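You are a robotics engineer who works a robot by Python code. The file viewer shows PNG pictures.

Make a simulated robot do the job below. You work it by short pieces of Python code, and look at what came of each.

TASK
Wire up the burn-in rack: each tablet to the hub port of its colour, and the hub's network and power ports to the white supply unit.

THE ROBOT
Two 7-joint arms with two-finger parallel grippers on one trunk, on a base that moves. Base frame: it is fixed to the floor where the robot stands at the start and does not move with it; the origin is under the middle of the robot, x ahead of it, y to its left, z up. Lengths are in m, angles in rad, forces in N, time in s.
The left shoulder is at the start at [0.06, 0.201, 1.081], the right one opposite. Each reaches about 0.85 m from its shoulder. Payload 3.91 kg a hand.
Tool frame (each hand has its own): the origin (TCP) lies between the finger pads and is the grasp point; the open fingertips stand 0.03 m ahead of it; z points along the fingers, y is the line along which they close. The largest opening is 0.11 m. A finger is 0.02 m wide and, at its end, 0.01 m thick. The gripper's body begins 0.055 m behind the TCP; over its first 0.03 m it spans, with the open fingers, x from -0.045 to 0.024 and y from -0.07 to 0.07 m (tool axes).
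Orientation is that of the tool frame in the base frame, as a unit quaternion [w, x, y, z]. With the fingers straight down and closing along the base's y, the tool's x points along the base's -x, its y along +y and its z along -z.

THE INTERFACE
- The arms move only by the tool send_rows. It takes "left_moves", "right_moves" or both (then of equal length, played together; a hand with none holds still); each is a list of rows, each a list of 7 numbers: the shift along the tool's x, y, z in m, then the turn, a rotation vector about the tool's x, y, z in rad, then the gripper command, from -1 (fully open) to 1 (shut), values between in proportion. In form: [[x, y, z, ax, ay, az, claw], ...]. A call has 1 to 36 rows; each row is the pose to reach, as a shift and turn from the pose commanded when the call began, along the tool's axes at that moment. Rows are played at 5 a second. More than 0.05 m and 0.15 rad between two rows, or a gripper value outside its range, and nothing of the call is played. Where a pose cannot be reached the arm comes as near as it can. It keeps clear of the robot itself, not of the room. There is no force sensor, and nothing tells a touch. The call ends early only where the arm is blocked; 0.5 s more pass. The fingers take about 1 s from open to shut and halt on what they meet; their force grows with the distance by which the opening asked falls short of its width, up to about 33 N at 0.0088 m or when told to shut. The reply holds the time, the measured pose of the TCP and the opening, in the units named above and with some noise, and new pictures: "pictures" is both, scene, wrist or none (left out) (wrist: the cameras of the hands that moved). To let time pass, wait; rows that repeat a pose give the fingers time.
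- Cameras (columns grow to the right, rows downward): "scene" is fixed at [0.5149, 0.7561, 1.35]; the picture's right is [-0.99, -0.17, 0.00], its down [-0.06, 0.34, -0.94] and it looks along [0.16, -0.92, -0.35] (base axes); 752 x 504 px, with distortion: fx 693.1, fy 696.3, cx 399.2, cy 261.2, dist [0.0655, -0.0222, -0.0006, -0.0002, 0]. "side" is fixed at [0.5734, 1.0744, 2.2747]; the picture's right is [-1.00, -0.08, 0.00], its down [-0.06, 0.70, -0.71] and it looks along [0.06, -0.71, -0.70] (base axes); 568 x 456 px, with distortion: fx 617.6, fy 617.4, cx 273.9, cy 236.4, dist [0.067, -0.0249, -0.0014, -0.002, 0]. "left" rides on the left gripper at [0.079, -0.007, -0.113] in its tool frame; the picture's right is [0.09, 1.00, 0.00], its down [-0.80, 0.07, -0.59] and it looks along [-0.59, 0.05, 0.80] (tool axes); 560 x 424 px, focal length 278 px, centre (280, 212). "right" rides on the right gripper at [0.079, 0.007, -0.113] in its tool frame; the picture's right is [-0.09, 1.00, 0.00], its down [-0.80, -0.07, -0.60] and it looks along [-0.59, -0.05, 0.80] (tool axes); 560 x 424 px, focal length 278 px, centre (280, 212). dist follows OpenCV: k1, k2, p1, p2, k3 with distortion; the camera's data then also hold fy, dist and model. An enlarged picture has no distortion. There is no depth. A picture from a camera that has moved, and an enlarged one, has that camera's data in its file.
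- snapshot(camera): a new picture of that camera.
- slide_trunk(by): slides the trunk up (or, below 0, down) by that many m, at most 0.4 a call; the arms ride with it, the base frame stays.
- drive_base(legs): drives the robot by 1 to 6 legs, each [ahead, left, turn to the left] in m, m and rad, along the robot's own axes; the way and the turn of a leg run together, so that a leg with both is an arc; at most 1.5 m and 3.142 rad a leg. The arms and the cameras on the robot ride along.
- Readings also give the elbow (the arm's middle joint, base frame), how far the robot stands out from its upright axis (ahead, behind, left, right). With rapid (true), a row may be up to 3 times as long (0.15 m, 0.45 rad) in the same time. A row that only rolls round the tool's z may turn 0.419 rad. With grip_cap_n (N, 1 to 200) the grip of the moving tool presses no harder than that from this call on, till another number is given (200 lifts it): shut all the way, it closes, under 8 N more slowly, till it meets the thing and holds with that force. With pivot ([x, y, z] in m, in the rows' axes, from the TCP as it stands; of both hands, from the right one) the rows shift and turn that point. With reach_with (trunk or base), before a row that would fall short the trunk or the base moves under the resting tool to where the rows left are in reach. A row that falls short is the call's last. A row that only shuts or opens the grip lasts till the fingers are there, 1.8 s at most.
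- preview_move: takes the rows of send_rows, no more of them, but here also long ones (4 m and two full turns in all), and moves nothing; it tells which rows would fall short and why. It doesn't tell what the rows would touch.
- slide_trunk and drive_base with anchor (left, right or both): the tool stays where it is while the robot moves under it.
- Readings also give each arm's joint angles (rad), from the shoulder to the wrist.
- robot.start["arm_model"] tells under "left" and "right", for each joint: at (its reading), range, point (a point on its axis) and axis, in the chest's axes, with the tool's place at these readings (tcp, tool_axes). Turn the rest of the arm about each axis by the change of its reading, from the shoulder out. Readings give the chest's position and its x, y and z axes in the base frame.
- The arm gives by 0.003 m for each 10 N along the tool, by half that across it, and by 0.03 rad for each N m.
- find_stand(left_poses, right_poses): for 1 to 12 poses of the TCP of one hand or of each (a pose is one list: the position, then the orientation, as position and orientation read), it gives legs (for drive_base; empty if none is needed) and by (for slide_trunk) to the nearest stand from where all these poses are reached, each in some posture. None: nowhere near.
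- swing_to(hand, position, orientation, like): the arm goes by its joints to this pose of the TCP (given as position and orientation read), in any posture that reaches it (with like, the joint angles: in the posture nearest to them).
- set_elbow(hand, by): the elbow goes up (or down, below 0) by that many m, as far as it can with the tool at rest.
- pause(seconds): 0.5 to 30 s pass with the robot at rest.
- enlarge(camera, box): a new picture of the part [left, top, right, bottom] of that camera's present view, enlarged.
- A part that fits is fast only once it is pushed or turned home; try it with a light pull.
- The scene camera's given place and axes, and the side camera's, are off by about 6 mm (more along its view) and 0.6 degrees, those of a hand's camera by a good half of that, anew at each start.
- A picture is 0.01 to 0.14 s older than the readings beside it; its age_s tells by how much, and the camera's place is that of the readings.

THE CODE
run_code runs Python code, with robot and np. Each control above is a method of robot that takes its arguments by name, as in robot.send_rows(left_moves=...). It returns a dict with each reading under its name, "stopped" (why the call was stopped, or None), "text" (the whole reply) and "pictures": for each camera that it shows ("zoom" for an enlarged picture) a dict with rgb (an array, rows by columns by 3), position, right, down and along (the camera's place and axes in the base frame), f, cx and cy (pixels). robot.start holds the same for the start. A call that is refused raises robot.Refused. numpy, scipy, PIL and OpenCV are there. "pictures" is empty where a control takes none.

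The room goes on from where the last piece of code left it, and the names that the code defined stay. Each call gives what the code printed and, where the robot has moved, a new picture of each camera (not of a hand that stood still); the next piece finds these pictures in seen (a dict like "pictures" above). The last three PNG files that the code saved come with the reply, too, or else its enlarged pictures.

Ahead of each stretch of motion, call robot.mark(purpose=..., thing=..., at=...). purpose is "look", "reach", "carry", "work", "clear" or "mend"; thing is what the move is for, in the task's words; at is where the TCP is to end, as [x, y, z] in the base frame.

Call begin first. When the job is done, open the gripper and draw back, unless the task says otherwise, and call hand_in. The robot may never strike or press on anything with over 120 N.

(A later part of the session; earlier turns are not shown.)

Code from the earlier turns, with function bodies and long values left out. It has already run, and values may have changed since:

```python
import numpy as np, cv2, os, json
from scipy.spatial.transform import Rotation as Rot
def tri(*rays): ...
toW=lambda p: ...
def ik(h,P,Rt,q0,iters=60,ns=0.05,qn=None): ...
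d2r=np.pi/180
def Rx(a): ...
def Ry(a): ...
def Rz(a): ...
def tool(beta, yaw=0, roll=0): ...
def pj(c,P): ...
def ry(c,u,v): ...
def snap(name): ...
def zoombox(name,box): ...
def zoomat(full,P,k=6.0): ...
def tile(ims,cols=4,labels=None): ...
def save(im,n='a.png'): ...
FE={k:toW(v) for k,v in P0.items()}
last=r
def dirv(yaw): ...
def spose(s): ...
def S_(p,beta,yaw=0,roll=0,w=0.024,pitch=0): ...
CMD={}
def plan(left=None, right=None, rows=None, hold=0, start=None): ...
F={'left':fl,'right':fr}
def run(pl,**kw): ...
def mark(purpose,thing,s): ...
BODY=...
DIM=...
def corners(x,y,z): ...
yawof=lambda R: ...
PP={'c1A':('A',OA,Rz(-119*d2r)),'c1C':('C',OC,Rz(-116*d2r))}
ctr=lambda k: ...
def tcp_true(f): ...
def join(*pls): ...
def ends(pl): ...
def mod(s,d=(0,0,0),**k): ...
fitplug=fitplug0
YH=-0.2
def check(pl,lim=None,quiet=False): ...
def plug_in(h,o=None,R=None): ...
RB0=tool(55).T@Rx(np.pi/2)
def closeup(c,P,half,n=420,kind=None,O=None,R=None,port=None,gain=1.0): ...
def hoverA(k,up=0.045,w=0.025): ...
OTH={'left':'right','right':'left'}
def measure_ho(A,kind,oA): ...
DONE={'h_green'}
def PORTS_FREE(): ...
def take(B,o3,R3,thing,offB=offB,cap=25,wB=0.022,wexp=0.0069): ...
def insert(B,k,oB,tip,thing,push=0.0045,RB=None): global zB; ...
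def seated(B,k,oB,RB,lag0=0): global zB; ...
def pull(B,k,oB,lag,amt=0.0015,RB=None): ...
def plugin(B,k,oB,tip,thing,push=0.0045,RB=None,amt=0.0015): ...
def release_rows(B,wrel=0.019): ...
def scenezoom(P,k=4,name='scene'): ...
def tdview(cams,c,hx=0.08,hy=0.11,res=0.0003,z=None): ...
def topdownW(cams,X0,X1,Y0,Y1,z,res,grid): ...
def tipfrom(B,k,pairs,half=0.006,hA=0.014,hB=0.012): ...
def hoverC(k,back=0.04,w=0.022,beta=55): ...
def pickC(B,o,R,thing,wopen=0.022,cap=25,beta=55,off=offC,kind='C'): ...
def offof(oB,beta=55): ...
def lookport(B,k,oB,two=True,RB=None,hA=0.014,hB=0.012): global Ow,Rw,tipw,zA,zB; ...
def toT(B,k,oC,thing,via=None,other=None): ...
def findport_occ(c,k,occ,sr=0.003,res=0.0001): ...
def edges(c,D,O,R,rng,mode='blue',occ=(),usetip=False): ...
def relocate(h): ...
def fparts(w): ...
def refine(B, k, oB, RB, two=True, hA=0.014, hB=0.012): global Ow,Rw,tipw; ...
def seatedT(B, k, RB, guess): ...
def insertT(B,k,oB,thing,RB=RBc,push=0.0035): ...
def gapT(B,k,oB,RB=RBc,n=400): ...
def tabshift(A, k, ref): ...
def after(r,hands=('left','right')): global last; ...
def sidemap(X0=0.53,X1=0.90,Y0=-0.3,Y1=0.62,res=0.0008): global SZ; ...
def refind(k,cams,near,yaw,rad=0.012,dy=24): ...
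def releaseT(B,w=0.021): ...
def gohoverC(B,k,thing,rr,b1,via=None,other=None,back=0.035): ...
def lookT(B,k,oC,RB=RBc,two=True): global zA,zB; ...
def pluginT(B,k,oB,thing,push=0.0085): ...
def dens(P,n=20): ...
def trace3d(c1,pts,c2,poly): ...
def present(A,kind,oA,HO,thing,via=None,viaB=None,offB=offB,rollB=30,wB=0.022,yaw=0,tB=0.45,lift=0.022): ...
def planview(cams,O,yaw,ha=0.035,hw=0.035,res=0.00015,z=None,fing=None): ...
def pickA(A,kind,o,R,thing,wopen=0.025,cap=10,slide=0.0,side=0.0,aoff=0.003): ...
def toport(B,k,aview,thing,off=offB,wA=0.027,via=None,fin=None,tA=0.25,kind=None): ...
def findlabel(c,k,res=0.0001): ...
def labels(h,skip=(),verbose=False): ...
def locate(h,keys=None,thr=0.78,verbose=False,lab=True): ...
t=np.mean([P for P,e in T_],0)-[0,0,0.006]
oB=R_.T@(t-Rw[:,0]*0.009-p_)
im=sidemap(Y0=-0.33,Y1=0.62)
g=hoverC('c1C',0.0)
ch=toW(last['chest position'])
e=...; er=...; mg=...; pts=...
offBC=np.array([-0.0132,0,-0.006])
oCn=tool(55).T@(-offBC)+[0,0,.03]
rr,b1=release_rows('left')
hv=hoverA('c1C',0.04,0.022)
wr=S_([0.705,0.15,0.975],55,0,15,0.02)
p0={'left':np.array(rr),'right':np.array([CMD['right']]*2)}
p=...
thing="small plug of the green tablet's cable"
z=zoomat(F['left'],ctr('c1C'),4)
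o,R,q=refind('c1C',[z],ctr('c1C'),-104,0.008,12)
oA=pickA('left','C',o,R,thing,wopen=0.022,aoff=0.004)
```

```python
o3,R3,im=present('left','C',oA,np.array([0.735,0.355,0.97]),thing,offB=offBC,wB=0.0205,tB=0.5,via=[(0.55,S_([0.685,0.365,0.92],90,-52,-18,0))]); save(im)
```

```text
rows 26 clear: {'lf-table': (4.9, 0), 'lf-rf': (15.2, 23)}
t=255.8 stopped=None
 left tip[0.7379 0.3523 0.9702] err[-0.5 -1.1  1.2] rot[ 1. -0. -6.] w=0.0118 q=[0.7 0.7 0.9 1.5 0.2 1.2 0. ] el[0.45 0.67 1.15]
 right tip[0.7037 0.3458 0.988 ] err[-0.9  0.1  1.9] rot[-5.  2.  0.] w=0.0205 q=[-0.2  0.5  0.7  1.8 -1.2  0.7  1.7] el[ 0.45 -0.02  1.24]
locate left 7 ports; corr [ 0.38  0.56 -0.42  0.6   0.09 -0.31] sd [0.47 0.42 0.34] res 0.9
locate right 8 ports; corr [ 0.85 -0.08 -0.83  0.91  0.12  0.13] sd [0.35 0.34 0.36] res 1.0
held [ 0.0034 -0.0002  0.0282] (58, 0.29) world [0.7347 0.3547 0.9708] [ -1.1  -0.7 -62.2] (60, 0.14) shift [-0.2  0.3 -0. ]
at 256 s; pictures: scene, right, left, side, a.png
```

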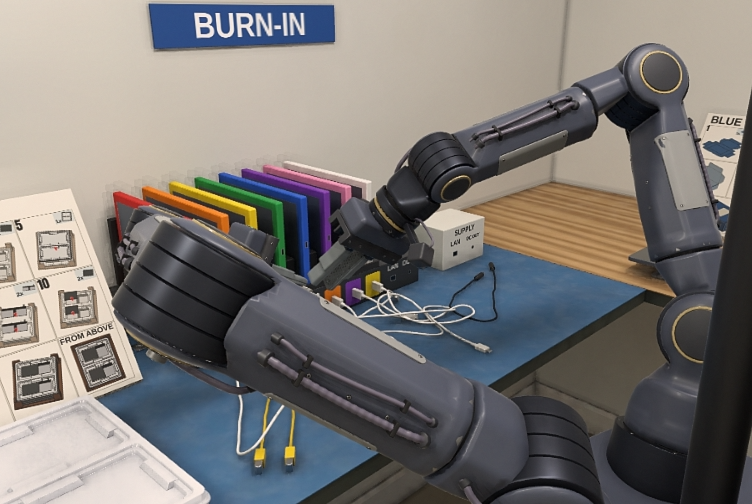

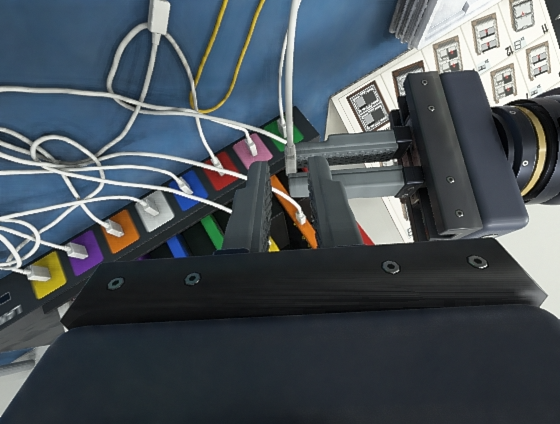

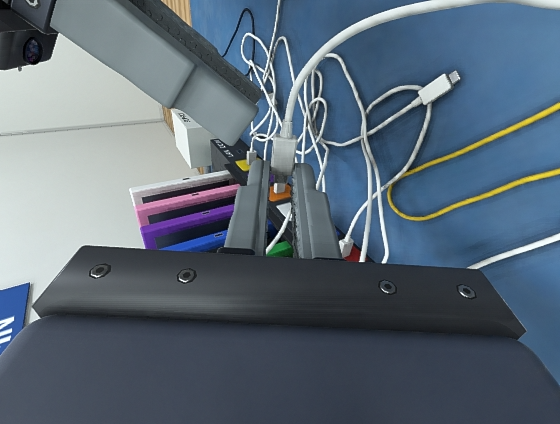

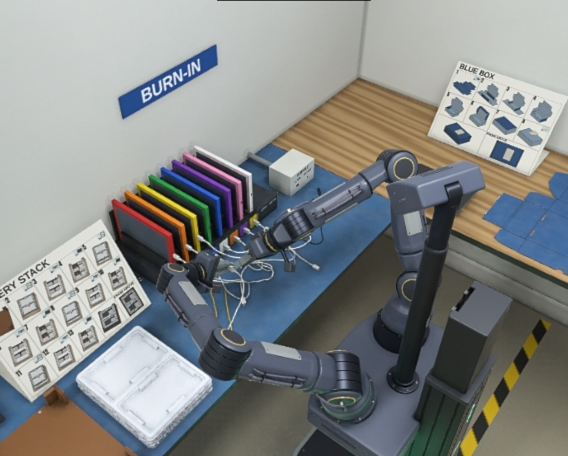

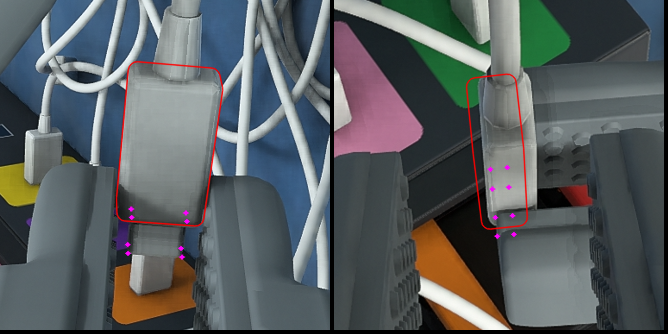

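```python
za=zoomat(F['left'],o3-R3[:,0]*0.008,4.5); zb=zoomat(F['right'],o3-R3[:,0]*0.008,5)
o4,R4,q=fitplug([za,zb],'C',o3+R3@[-0.0008,0,0.0018],R3,free=range(6),mode='rgb',rngs=(.001,.0005),prior=np.array([.002,.002,.002,.03,.05,.03])); print(R3.T@(o4-o3)*1000,Rot.from_matrix(R4).as_euler('ZYX',degrees=True),q)
assert np.linalg.norm(o4-o3)<0.003
take('right',o4,R4,thing,offB=offBC,wB=0.0205,wexp=0.0059)
toport('right','t_green',S_([0.765,0.43,1.01],90,27,-52,0.024),'small plug to the green tablet',off=offBC,wA=0.024,via=[(0.58,S_([0.79,0.295,0.982],55,0,14,0))],tA=0.2)
locate('right',[j for j in PORTS_FREE() if j!='t_green']); locate('left',PORTS_FREE())
oC2,im=lookT('right','t_green',oCn,RB=RB0); save(im)
```

```text
[-0.5583 -0.0494  1.1832] [ -2.0686   0.1202 -63.0742] (172, 0.59)
t=258.4 stopped=None
 right tip[0.7214 0.3588 0.9669] err[0.5 0.  0.7] rot[ 2. -2.  4.] w=0.0059 q=[-0.2  0.6  0.7  1.8 -1.3  0.7  1.7] el[ 0.47 -0.01  1.23]
rows 10 clear: {'rf-tabs': (16.4, 8), 'lf-rf': (7.5, 0)}
t=261.2 stopped=None
 left tip[0.7649 0.431  1.0112] err[-0.1  1.   1.2] rot[ 0. -4.  1.] w=0.0238 q=[0.8 0.4 0.9 1.5 0.2 1.  0.3] el[0.38 0.65 1.21]
 right tip[0.869  0.2665 0.9583] err[-0.2  0.9 -0.3] rot[ 2. -3.  2.] w=0.0059 q=[-0.2  0.8  0.6  1.2 -1.2  1.1  1. ] el[0.53 0.03 1.18]
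locate right 11 ports; corr [-0.3   0.12 -0.18  1.2   0.28  0.58] sd [0.15 0.18 0.16] res 2.0
locate left 9 ports; corr [ 0.07 -0.2  -0.25 -0.65  0.09 -0.8 ] sd [0.38 0.29 0.36] res 1.4
right port score 0.98; left port score 0.97; (61, 0.21) in hand [-0.0145 -0.0005  0.0326] tip-port [-5.35  0.6  -0.47]
at 261 s; pictures: scene, right, left, side, a.png
```

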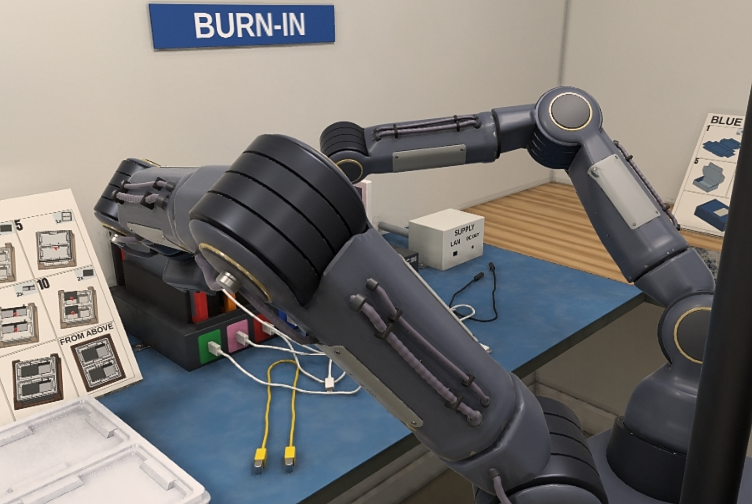

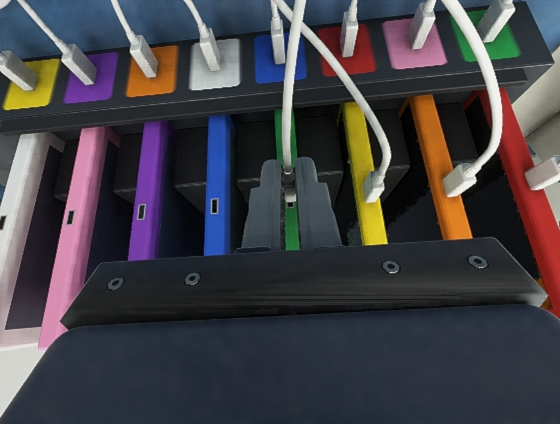

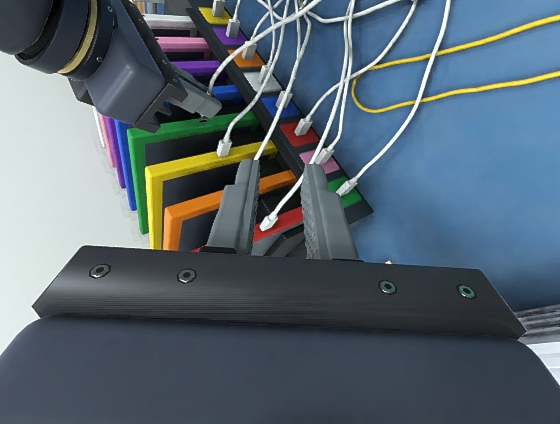

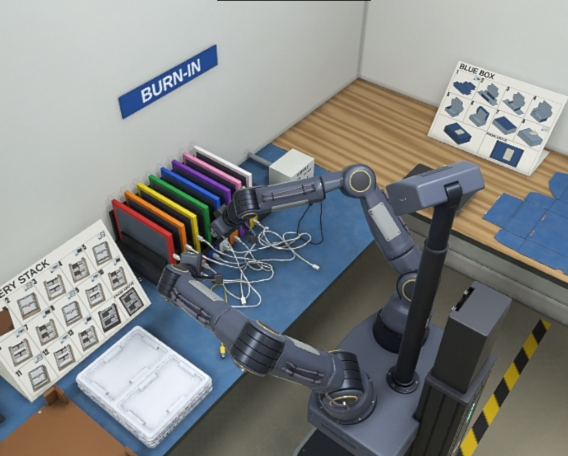

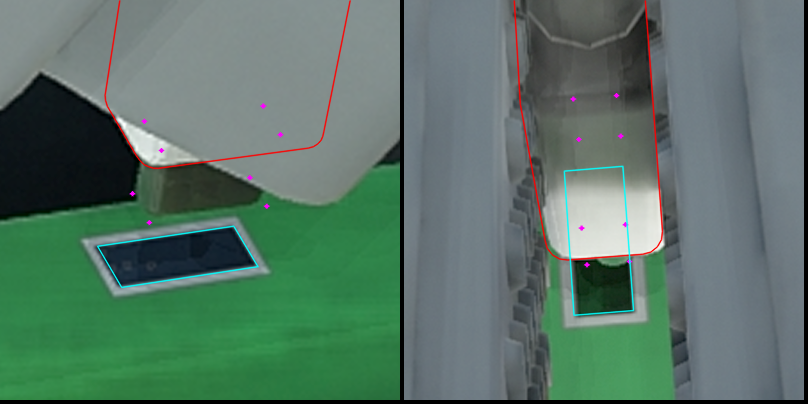

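```python
def pluginT2(B,k,oB,tip,thing,push=0.0088):
    A=OTH[B]; ax=dirv(YH); zref=zA; ims=[]
    def view():
        ts=tabshift(A,k,zref); ims.append(closeup(zoomat(F[A],FE[k],6),FE[k],0.014,300)); print('tablet slid %.1f'%(ts*1000)); return ts
    x,lag,i1=insert(B,k,oB,tip,thing,push,RB0); ts=view(); ims.append(i1); ok=False
    if x>ts-0.0015 and x>0:
        x2,lag2,i2=pull(B,k,oB,lag,0.0025); ts2=view(); ims.append(i2); ok=(x2-ts2)>(x-ts)-0.0012
        if ok: DONE.add(k)
    print('FAST' if ok else 'NOT FAST'); save(tile(ims,4)); return ok
oC2[1]=-0.0002; Ow,Rw=plug_in('right',oC2,RB0); tipw=Ow+Rw[:,0]*DIM['C']['l']
ok=pluginT2('right','t_green',oC2,tipw,'small plug into the green tablet')
```

```text
t=263.5 stopped=None
 right tip[0.8801 0.2661 0.9591] err[-8.8  0.6  0.5] rot[-0. 17.  0.] w=0.0059 q=[-0.2  0.9  0.6  1.1 -1.2  1.1  1. ] el[0.54 0.04 1.17]
locate right 11 ports; corr [ 0.85  0.78 -0.02  0.52  0.19 -0.43] sd [0.15 0.17 0.14] res 1.5
front-port [0.99 1.07 0.3 ] lag 7.9
tablet slid 3.8
NOT FAST
at 264 s; pictures: scene, right, side, a.png
```

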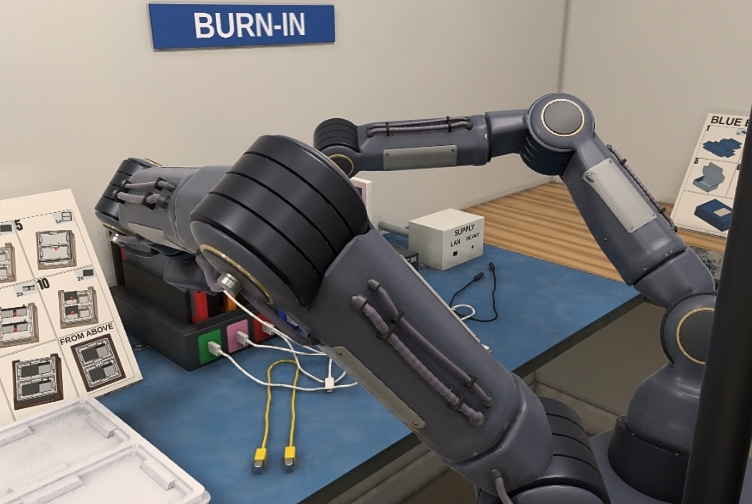

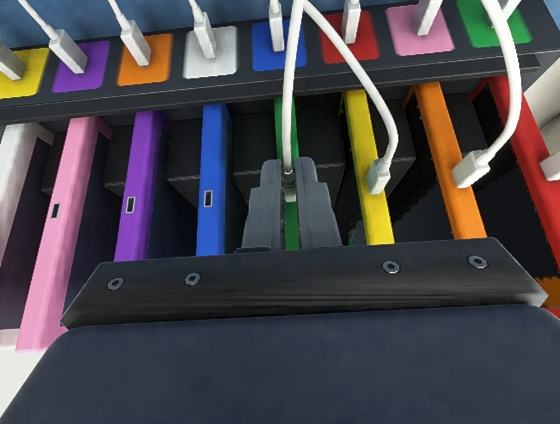

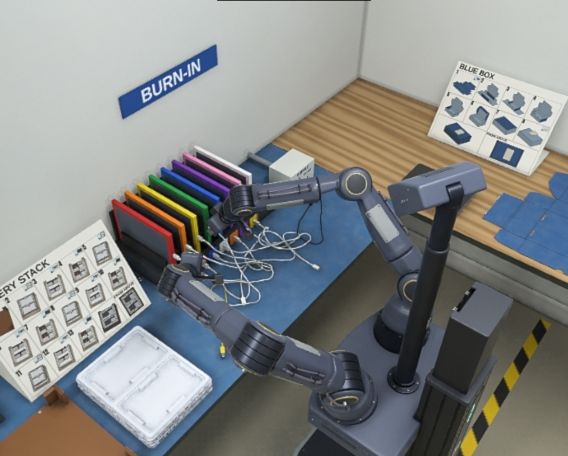

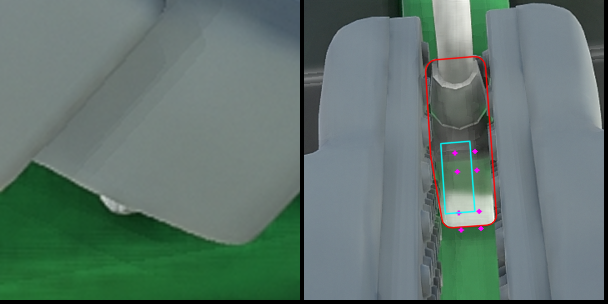

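```python
x2,lag2,i2=pull('right','t_green',oC2,0.0079,0.0025); print('tablet',tabshift('left','t_green',zA))
save(tile([closeup(zoomat(F['left'],FE['t_green'],6),FE['t_green'],0.010,350),i2],2))
```

```text
t=264.6 stopped=None
 right tip[0.8805 0.2647 0.959 ] err[ 2.  -0.8  0.4] rot[ 0. -0.  1.] w=0.0059 q=[-0.2  0.9  0.6  1.2 -1.2  1.1  1. ] el[0.53 0.03 1.18]
locate right 11 ports; corr [-0.48  0.91 -0.22  2.23 -0.06  0.13] sd [0.15 0.17 0.15] res 1.5
front-port [-0.    0.04  0.31] lag -1.5
tablet -0.0008999999999999995
at 265 s; pictures: scene, side, a.png
```

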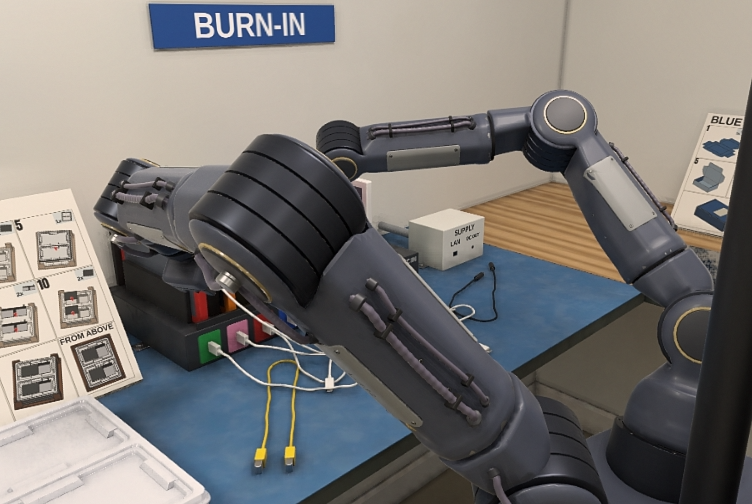

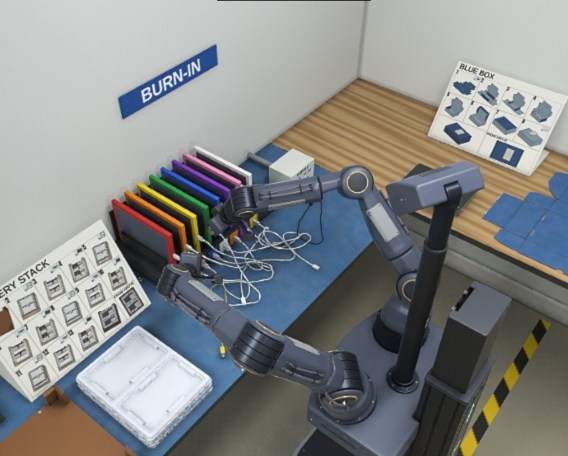

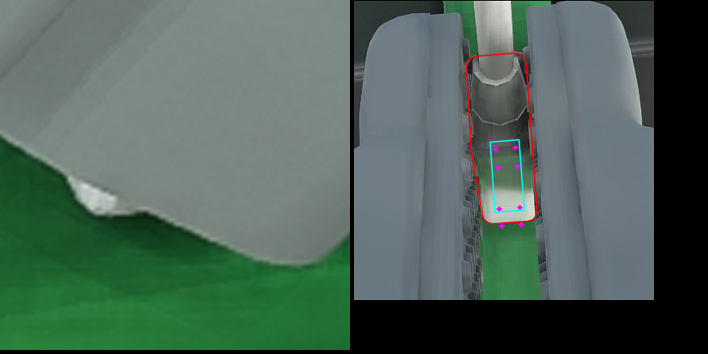

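```python
DONE.add('t_green')
rr,b1=release_rows('right',0.017); hv=S_([0.785,0.03,0.955],85,0,0,0.022)
p0={'right':np.array(rr)}
p=plan(right=[b1,S_([0.81,0.15,0.995],68,0,0,0.022),hv],start=ends(p0),hold=1); check(p)
mark('reach',"small plug of the blue tablet's cable",hv); run(join(p0,p)); locate('right',PORTS_FREE())
C0=np.array([0.78,0.06,0.84]); zr=zoomat(F['right'],C0,1.9); zs=zoomat(snap('side'),C0,5); zc=zoomat(snap('scene'),C0,4)
save(tile([zr['rgb'],zs['rgb'],zc['rgb']],2))
```

```text
rows 12 clear: {'rf-tabs': (14.7, 0)}
t=268.6 stopped=None
 right tip[0.784  0.0311 0.9567] err[-1.   1.1  1.7] rot[ 0. -1.  3.] w=0.0219 q=[ 0.3  0.6  0.7  1.2 -0.8  1.5  0.4] el[ 0.47 -0.09  1.19]
locate right 8 ports; corr [ 0.45 -0.48 -0.44  0.93  1.31  0.49] sd [0.23 0.27 0.2 ] res 2.8
at 269 s; pictures: scene, right, side, a.png
```

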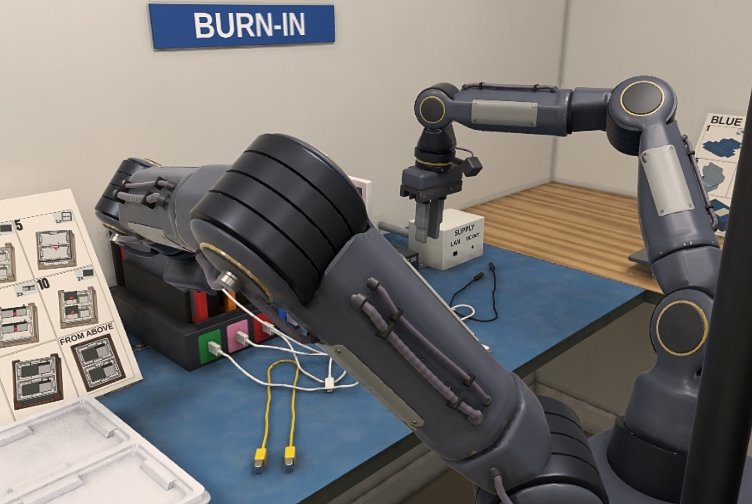

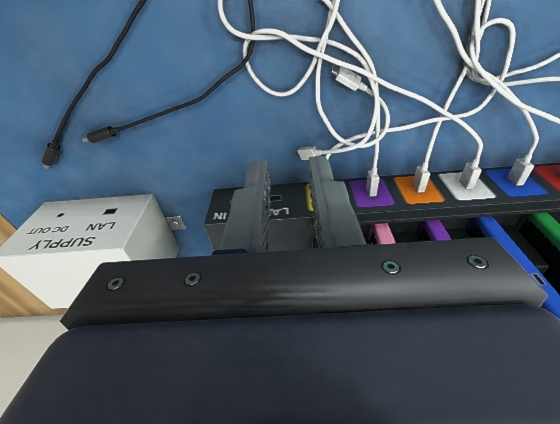

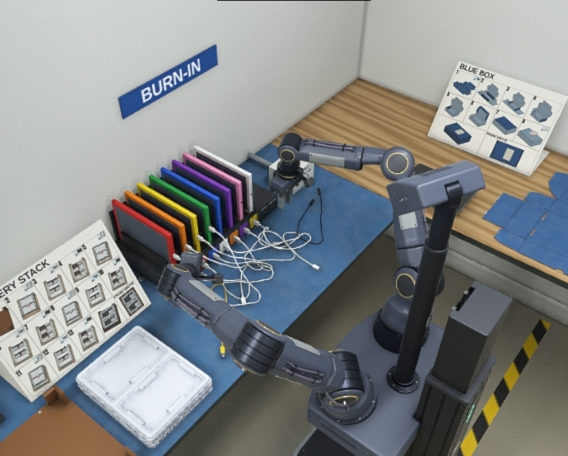

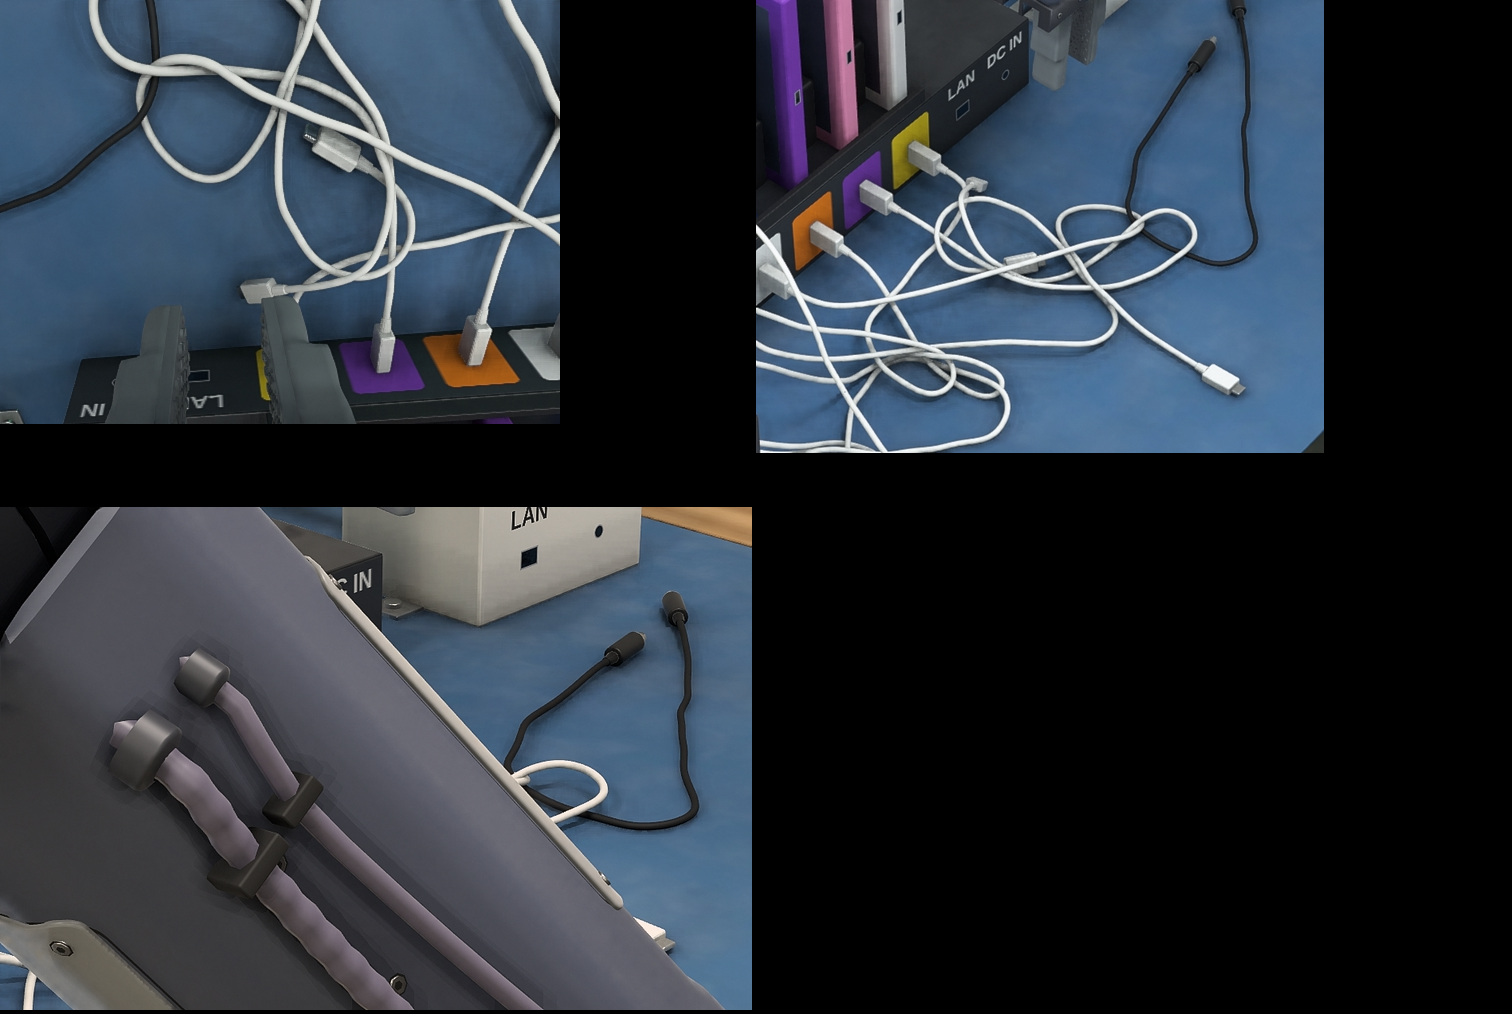

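```python
def mosaic(name,box,k=4):
    # enlarged picture of a box of the present view, put together from several enlargements
    f=snap(name); H,Wd=f['rgb'].shape[:2]; l,t,r,b=box
    c=dict(f); c.pop('dist',None); c.pop('fy',None); c['f']=f['f']*k; c['cx']=(f['cx']-l)*k; c['cy']=(f['cy']-t)*k
    out=np.zeros((int((b-t)*k),int((r-l)*k),3),np.uint8); w,h=Wd/k,H/k
    U,V=np.meshgrid(np.arange(out.shape[1])+.5,np.arange(out.shape[0])+.5); x=(U-c['cx'])/c['f']; y=(V-c['cy'])/c['f']
    for u in np.arange(l-3,r,w*.85):
        for v in np.arange(t-3,b,h*.85):
            u0=np.clip(u,0,Wd-w); v0=np.clip(v,0,H-h); z=zoombox(name,[u0,v0,u0+w,v0+h])
            mu=(x*z['f']+z['cx']-.5).astype(np.float32); mv=(y*z['f']+z['cy']-.5).astype(np.float32)
            m=(mu>=0)&(mv>=0)&(mu<z['rgb'].shape[1]-1)&(mv<z['rgb'].shape[0]-1); out[m]=cv2.remap(z['rgb'],mu,mv,cv2.INTER_CUBIC)[m]
    c['rgb']=out; return c
mr=mosaic('right',[200,0,470,200],4); ms=mosaic('side',[215,205,330,285],8) if False else None
zs=zoomat(snap('side'),np.array([0.775,0.07,0.85]),6); big=cv2.resize(zs['rgb'],None,fx=1.7,fy=1.7,interpolation=cv2.INTER_CUBIC)
save(mr['rgb']); save(big,'b.png')
```

```text
at 269 s; pictures: a.png, b.png
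```

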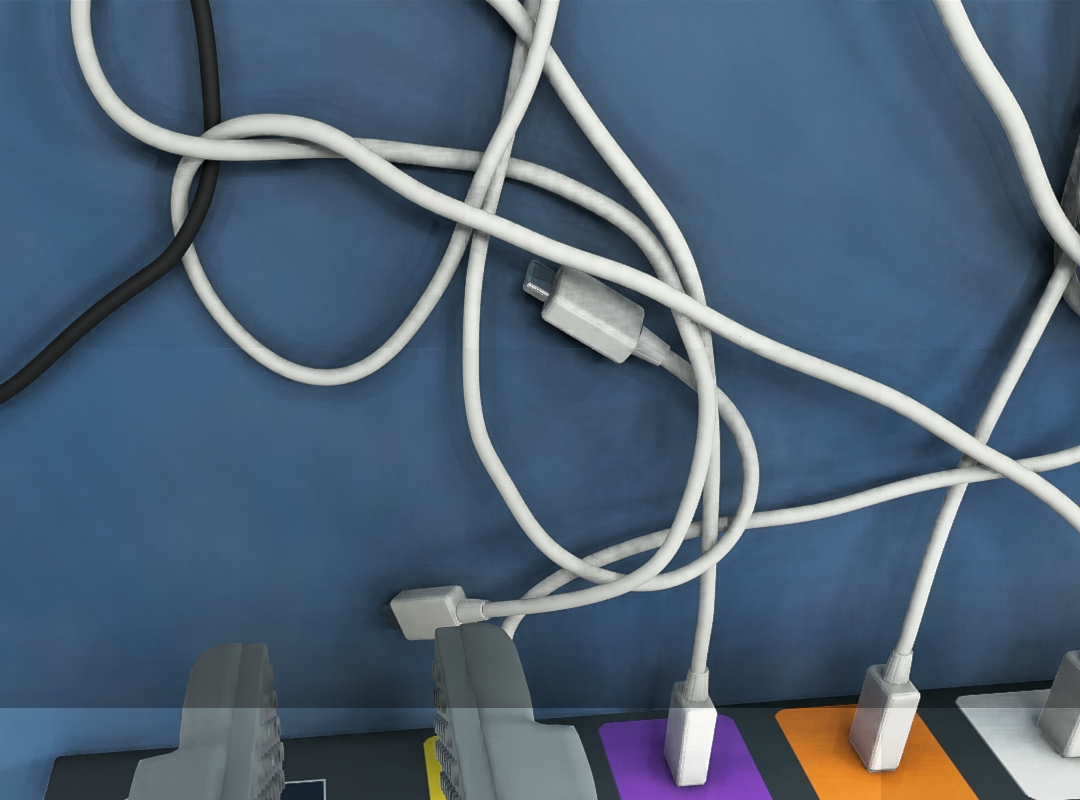

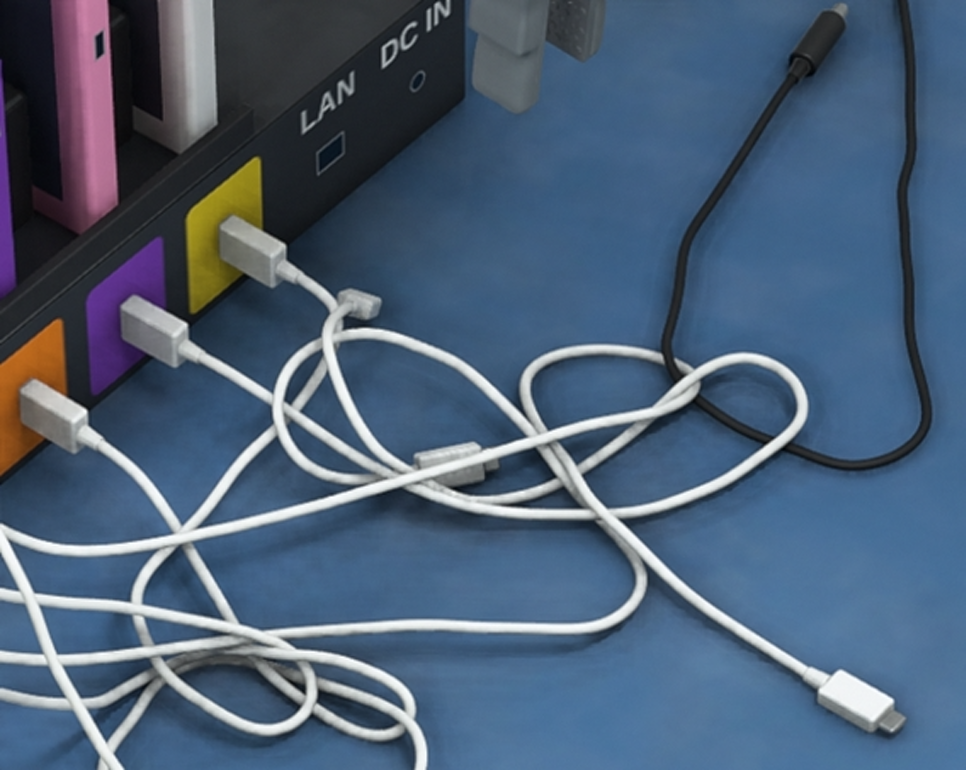

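```python
def frame(a,w):
    a=np.array(a,float); a/=np.linalg.norm(a); w=np.array(w,float); w-=a*(a@w); w/=np.linalg.norm(w); return np.c_[a,w,np.cross(a,w)]
def fit6(cams,kind,cen,a,rolls=range(0,180,15),mode='blue'):
    bs=[]; R0=frame(a,np.cross([0,0,1],a))
    for r in rolls:
        R=R0@Rx(r*d2r); O=cen+R[:,0]*DIM[kind]['L']/2
        O,R,q=fitplug(cams,kind,O,R,free=range(6),rngs=(.002,.001,.0005),mode=mode,prior=np.array([.004,.004,.004,.3,.3,.3])); bs.append((q[0]/(q[1]+0.35),O,R,q))
    bs.sort(key=lambda b:-b[0]); return bs[0][1:]
S=lambda u,v: ry(zs,u/1.7,v/1.7); M=lambda u,v: ry(mr,u,v)
c6c,e=tri(M(593,315),S(450,465)); c6r,e2=tri(M(668,358),S(400,476)); print(c6c,e,c6r,e2)
c7c,e=tri(M(428,613),S(360,305)); c7r,e2=tri(M(485,610),S(335,315)); print(c7c,e,c7r,e2)
ims=[]
for k,cc,rr_ in (('c6C',c6c,c6r),('c7C',c7c,c7r)):
    za=zoomat(F['right'],cc,6); O,R,q=fit6([za,zs],'C',cc,cc-rr_); PP[k]=('C',O,R); print(k,O,'\n',R,q)
    ims+=[closeup(za,cc,0.03,300,'C',O,R),closeup(zs,cc,0.03,300,'C',O,R)]
save(tile(ims,4))
print(trace3d(mr,[(490,610),(560,602),(640,577),(690,510),(707,400),(680,300),(600,192)],zs,np.array([(338,310),(326,340),(335,385),(365,440),(410,480),(480,498),(560,480),(640,425)])/1.7))
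print(trace3d(mr,[(1000,460),(850,385),(700,318),(560,252),(420,190),(300,127)],zs,np.array([(60,552),(200,535),(380,485),(540,440),(680,405),(700,385)])/1.7))
```

```text
[0.7741 0.0875 0.8289] [0.00010662355490327606, 0.0001066235549029618] [0.7829 0.1039 0.8319] [0.0010806197586470823, 0.0010806197586471131]
[0.8432 0.049  0.8312] [0.00016426553298612973, 0.00016426553298589847] [0.8413 0.0633 0.8375] [0.0008198575659845573, 0.0008198575659845022]
c6C [0.7685 0.0786 0.8273] 
 [[-0.5249  0.397  -0.7529]
 [-0.8471 -0.3305  0.4162]
 [-0.0836  0.8562  0.5098]] (95, 0.12)
c7C [0.8471 0.0413 0.825 ] 
 [[ 0.3318  0.5899 -0.7362]
 [-0.7291 -0.3349 -0.5969]
 [-0.5987  0.7348  0.3189]] (49, 0.13)
[[0.8419 0.0648 0.8351 0.0346]
 [0.829  0.0785 0.8564 0.0145]
 [0.8193 0.0942 0.8653 0.0447]
 [0.8075 0.1052 0.8593 0.0846]
 [0.7886 0.1097 0.8459 0.129 ]
 [0.771  0.1045 0.8355 0.1139]
 [0.7501 0.087  0.831  0.2585]]
[[0.8091 0.1778 0.8452 0.2745]
 [0.7894 0.1411 0.8432 0.0688]
 [0.7735 0.1078 0.8401 0.0351]
 [0.7581 0.0778 0.8387 0.3148]
 [0.7456 0.0501 0.8344 0.2158]
 [0.7323 0.0268 0.8336 0.2787]]
at 269 s; pictures: a.png
```

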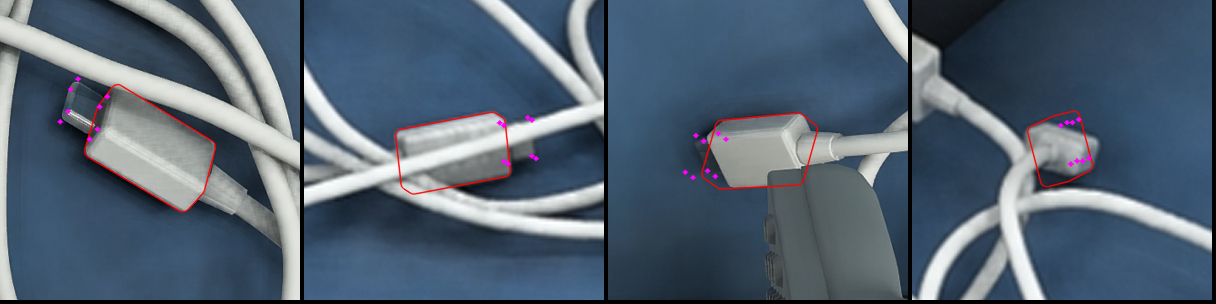

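```python
za7=zoomat(F['right'],c7c,6); zs7=zoomat(snap('side'),c7c,6); zl7=zoomat(F['left'],c7c,6); print(pj(F['left'],c7c))
p_,R_=tcp_true(F['right']); occ={'right':[P@R_.T+p_ for P in fparts(0.022)]}
def shade(c,kind,O,R,cen,half=0.022,n=330):
    im=closeup(c,cen,half,n); D=DIM[kind]; u,v=pj(c,cen); k=half*c['f']/np.linalg.norm(cen-c['pn']); sc=n/(2*k); o=np.array([u-k,v-k])
    for box,col in ((corners((-D['L'],0),(-D['W']/2,D['W']/2),(-D['T']/2,D['T']/2)),(255,0,0)),(corners((0,D['l']),(-D['w']/2,D['w']/2),(-D['t']/2,D['t']/2)),(255,0,255))):
        uv=np.round(((pj(c,box@R.T+O)-o)*sc-.5)*16).astype(int)
        for i in range(8):
            for b in (1,2,4):
                if not i&b: cv2.line(im,tuple(uv[i]),tuple(uv[i|b]),col,1,cv2.LINE_AA,4)
    uv=np.round(((pj(c,np.array([[-D['L'],0,0],[-D['L']-.008,0,0]])@R.T+O)-o)*sc-.5)*16).astype(int); cv2.line(im,tuple(uv[0]),tuple(uv[1]),(0,255,0),1,cv2.LINE_AA,4)
    return im
bs=[]
for yaw in (-55,-70,-85):
    for pit in (30,42,54):
        for rl in (-30,0,30):
            R=Rz(yaw*d2r)@Ry(pit*d2r)@Rx(rl*d2r); O,R,q=fitplug([za7,zs7],'C',c7c+R[:,0]*.0108,R,free=range(6),rngs=(.002,.001,.0005),occ=occ,prior=np.array([.003,.003,.003,.3,.3,.3]))
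            bs.append((q[0]/(q[1]+.35),O,R,q))
bs.sort(key=lambda b:-b[0])
for b in bs[:5]: print(round(b[0]),b[1],np.round(Rot.from_matrix(b[2]).as_euler('ZYX',degrees=True)),b[3])
_,O,R,q=bs[0]; save(tile([closeup(za7,c7c,.022,330),shade(za7,'C',O,R,c7c),closeup(zs7,c7c,.022,330),shade(zs7,'C',O,R,c7c)],4))
```

```text
[228.1047 -20.5829]
133 [0.8466 0.0429 0.8259] [-63.  40.  12.] (60, 0.1)
133 [0.8466 0.0429 0.826 ] [-62.  40.  11.] (61, 0.11)
133 [0.8466 0.0429 0.826 ] [-62.  40.  11.] (61, 0.11)
130 [0.8466 0.043  0.826 ] [-62.  40.  12.] (60, 0.11)
130 [0.8466 0.0429 0.826 ] [-62.  40.  11.] (61, 0.12)
at 269 s; pictures: a.png
```

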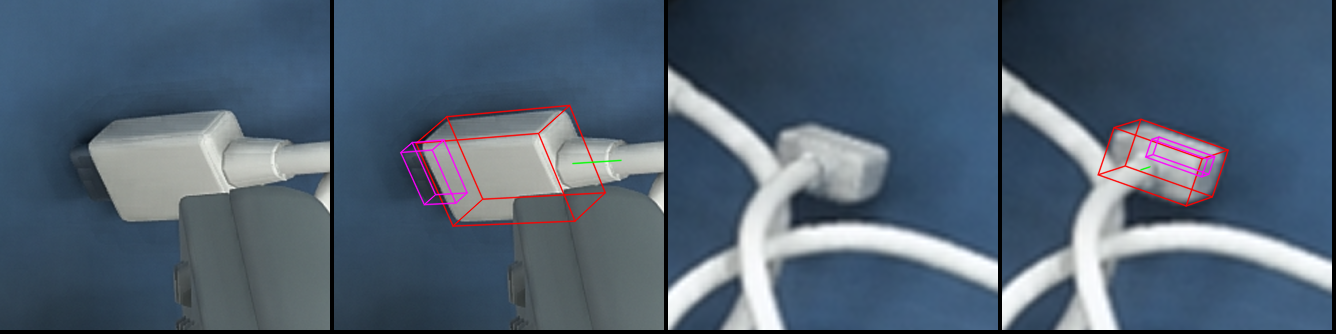

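```python
import inspect
print({k:(v[0],np.round(v[1],4),round(yawof(v[2]),1)) for k,v in PP.items()})
print(CMD, DONE)
```

```text
{'c1A': ('A', array([0.6919, 0.3464, 0.825 ]), -119.1), 'c1C': ('C', array([0.6567, 0.3566, 0.8233]), -103.5), 'c2A': ('A', array([0.8198, 0.2806, 0.8243]), 13.3), 'c2C': ('C', array([0.828 , 0.2456, 0.8238]), 13.3), 'c3A': ('Au', array([0.8293, 0.2299, 0.828 ]), -20.6), 'c3C': ('C', array([0.8354, 0.1679, 0.8233]), 4.3), 'c5C': ('C', array([0.7152, 0.3069, 0.8238]), 106.3), 'c6A': ('A', array([0.7238, 0.0257, 0.8238]), 64.8), 'c4A': ('A', array([0.7584, 0.0542, 0.8238]), -122.2), 'c4C': ('C', array([0.8346, 0.0464, 0.8233]), -29.9), 'c5A': ('A', array([0.6816, 0.2959, 0.8238]), 106.5), 'c7A': ('A', array([ 0.8299, -0.1292,  0.8238]), -40.1), 'c8A': ('A', array([ 0.5944, -0.0029,  0.8238]), 176.3), 'c6C': ('C', array([0.7685, 0.0786, 0.8273]), -121.8), 'c7C': ('C', array([0.8471, 0.0413, 0.825 ]), -65.5)}
{'left': array([  0.765,   0.43 ,   1.01 ,  90.   ,  27.   ,   0.   , -52.   ,   0.024]), 'right': array([ 0.785,  0.03 ,  0.955, 85.   ,  0.   ,  0.   ,  0.   ,  0.022])} {'h_red', 'h_orange', 'h_white', 'h_yellow', 't_red', 't_yellow', 't_orange', 'h_green', 'h_purple', 't_green', 'h_pink', 'h_blue'}
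at 269 s; pictures: none, as the robot has not moved
```

```python
save(sidemap(),'a.png'); save(tile([F['left']['rgb'],F['right']['rgb'],snap('scene')['rgb'],snap('side')['rgb']],2),'b.png')
print(O,R,c7c)
```

```text
[0.8466 0.0429 0.8259] [[ 0.3538  0.9288  0.1105]
 [-0.6802  0.3366 -0.6512]
 [-0.642   0.1552  0.7508]] [0.8432 0.049  0.8312]
at 269 s; pictures: a.png, b.png
```

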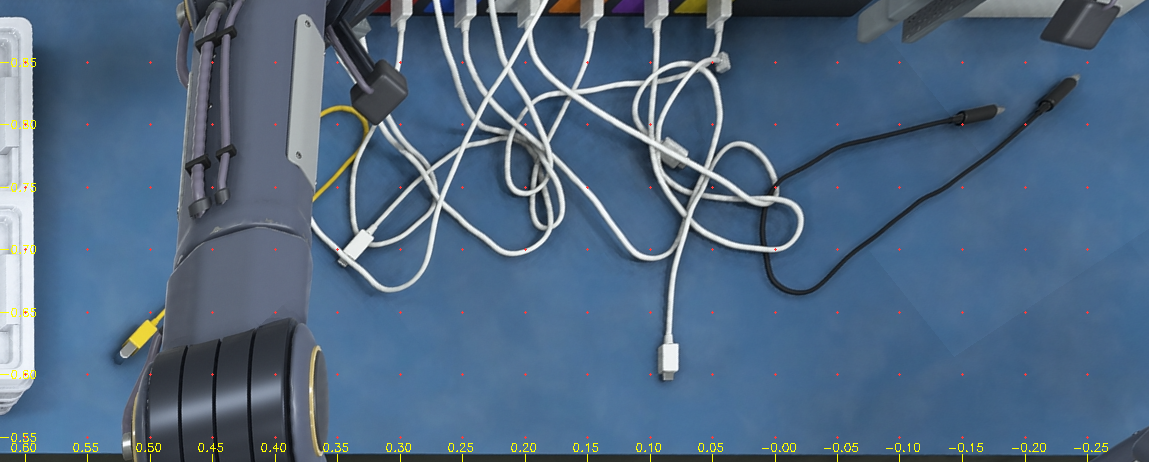

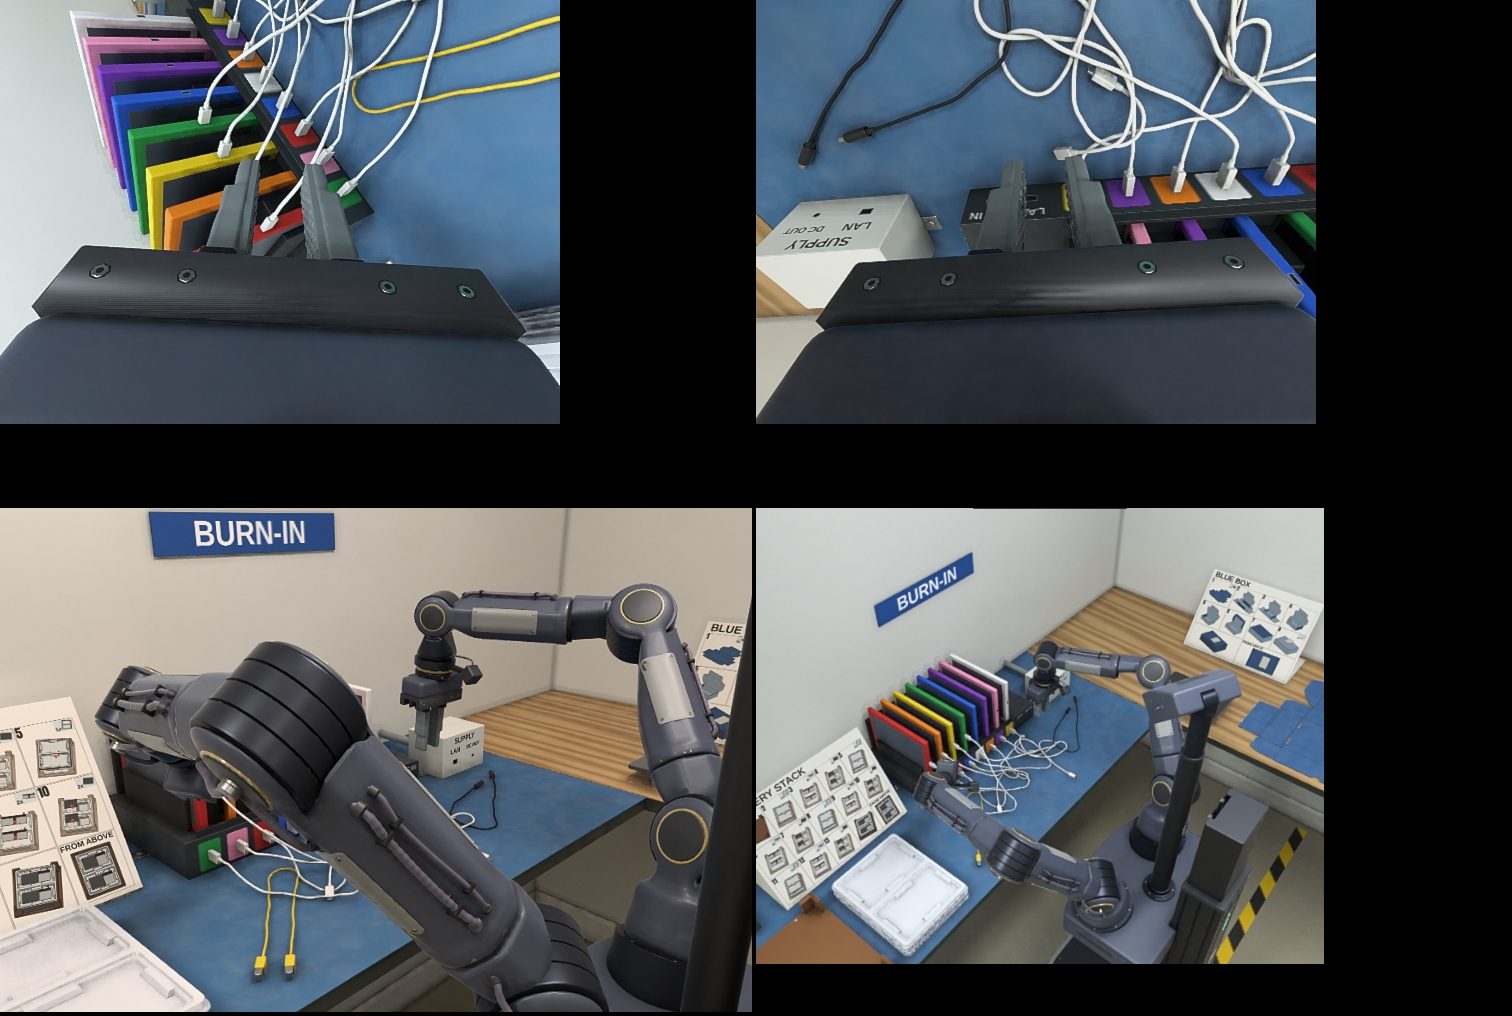

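```python
O7,R7=O.copy(),R.copy()
locate('right',PORTS_FREE())
zr=zoomat(F['right'],c7c,5); zs=zoomat(snap('side'),c7c,6); zc=zoomat(snap('scene'),c7c,6)
ims=[shade(c,'C',O7,R7,c7c,0.045,500) for c in (zr,zs,zc)]
save(tile(ims,3),'a.png')
z2=zoomat(F['right'],np.array([0.80,0.06,0.83]),2.2); save(z2['rgb'][::-1,::-1].copy(),'b.png'); print(z2['rgb'].shape)
print(BODY.min(0),BODY.max(0))
```

```text
locate right 12 ports; corr [ 0.6  -0.56 -0.41  0.91  1.78  0.55] sd [0.21 0.23 0.19] res 3.0
(424, 560, 3)
[-0.0498 -0.062  -0.25  ] [ 0.1097  0.062  -0.055 ]
at 269 s; pictures: a.png, b.png
```

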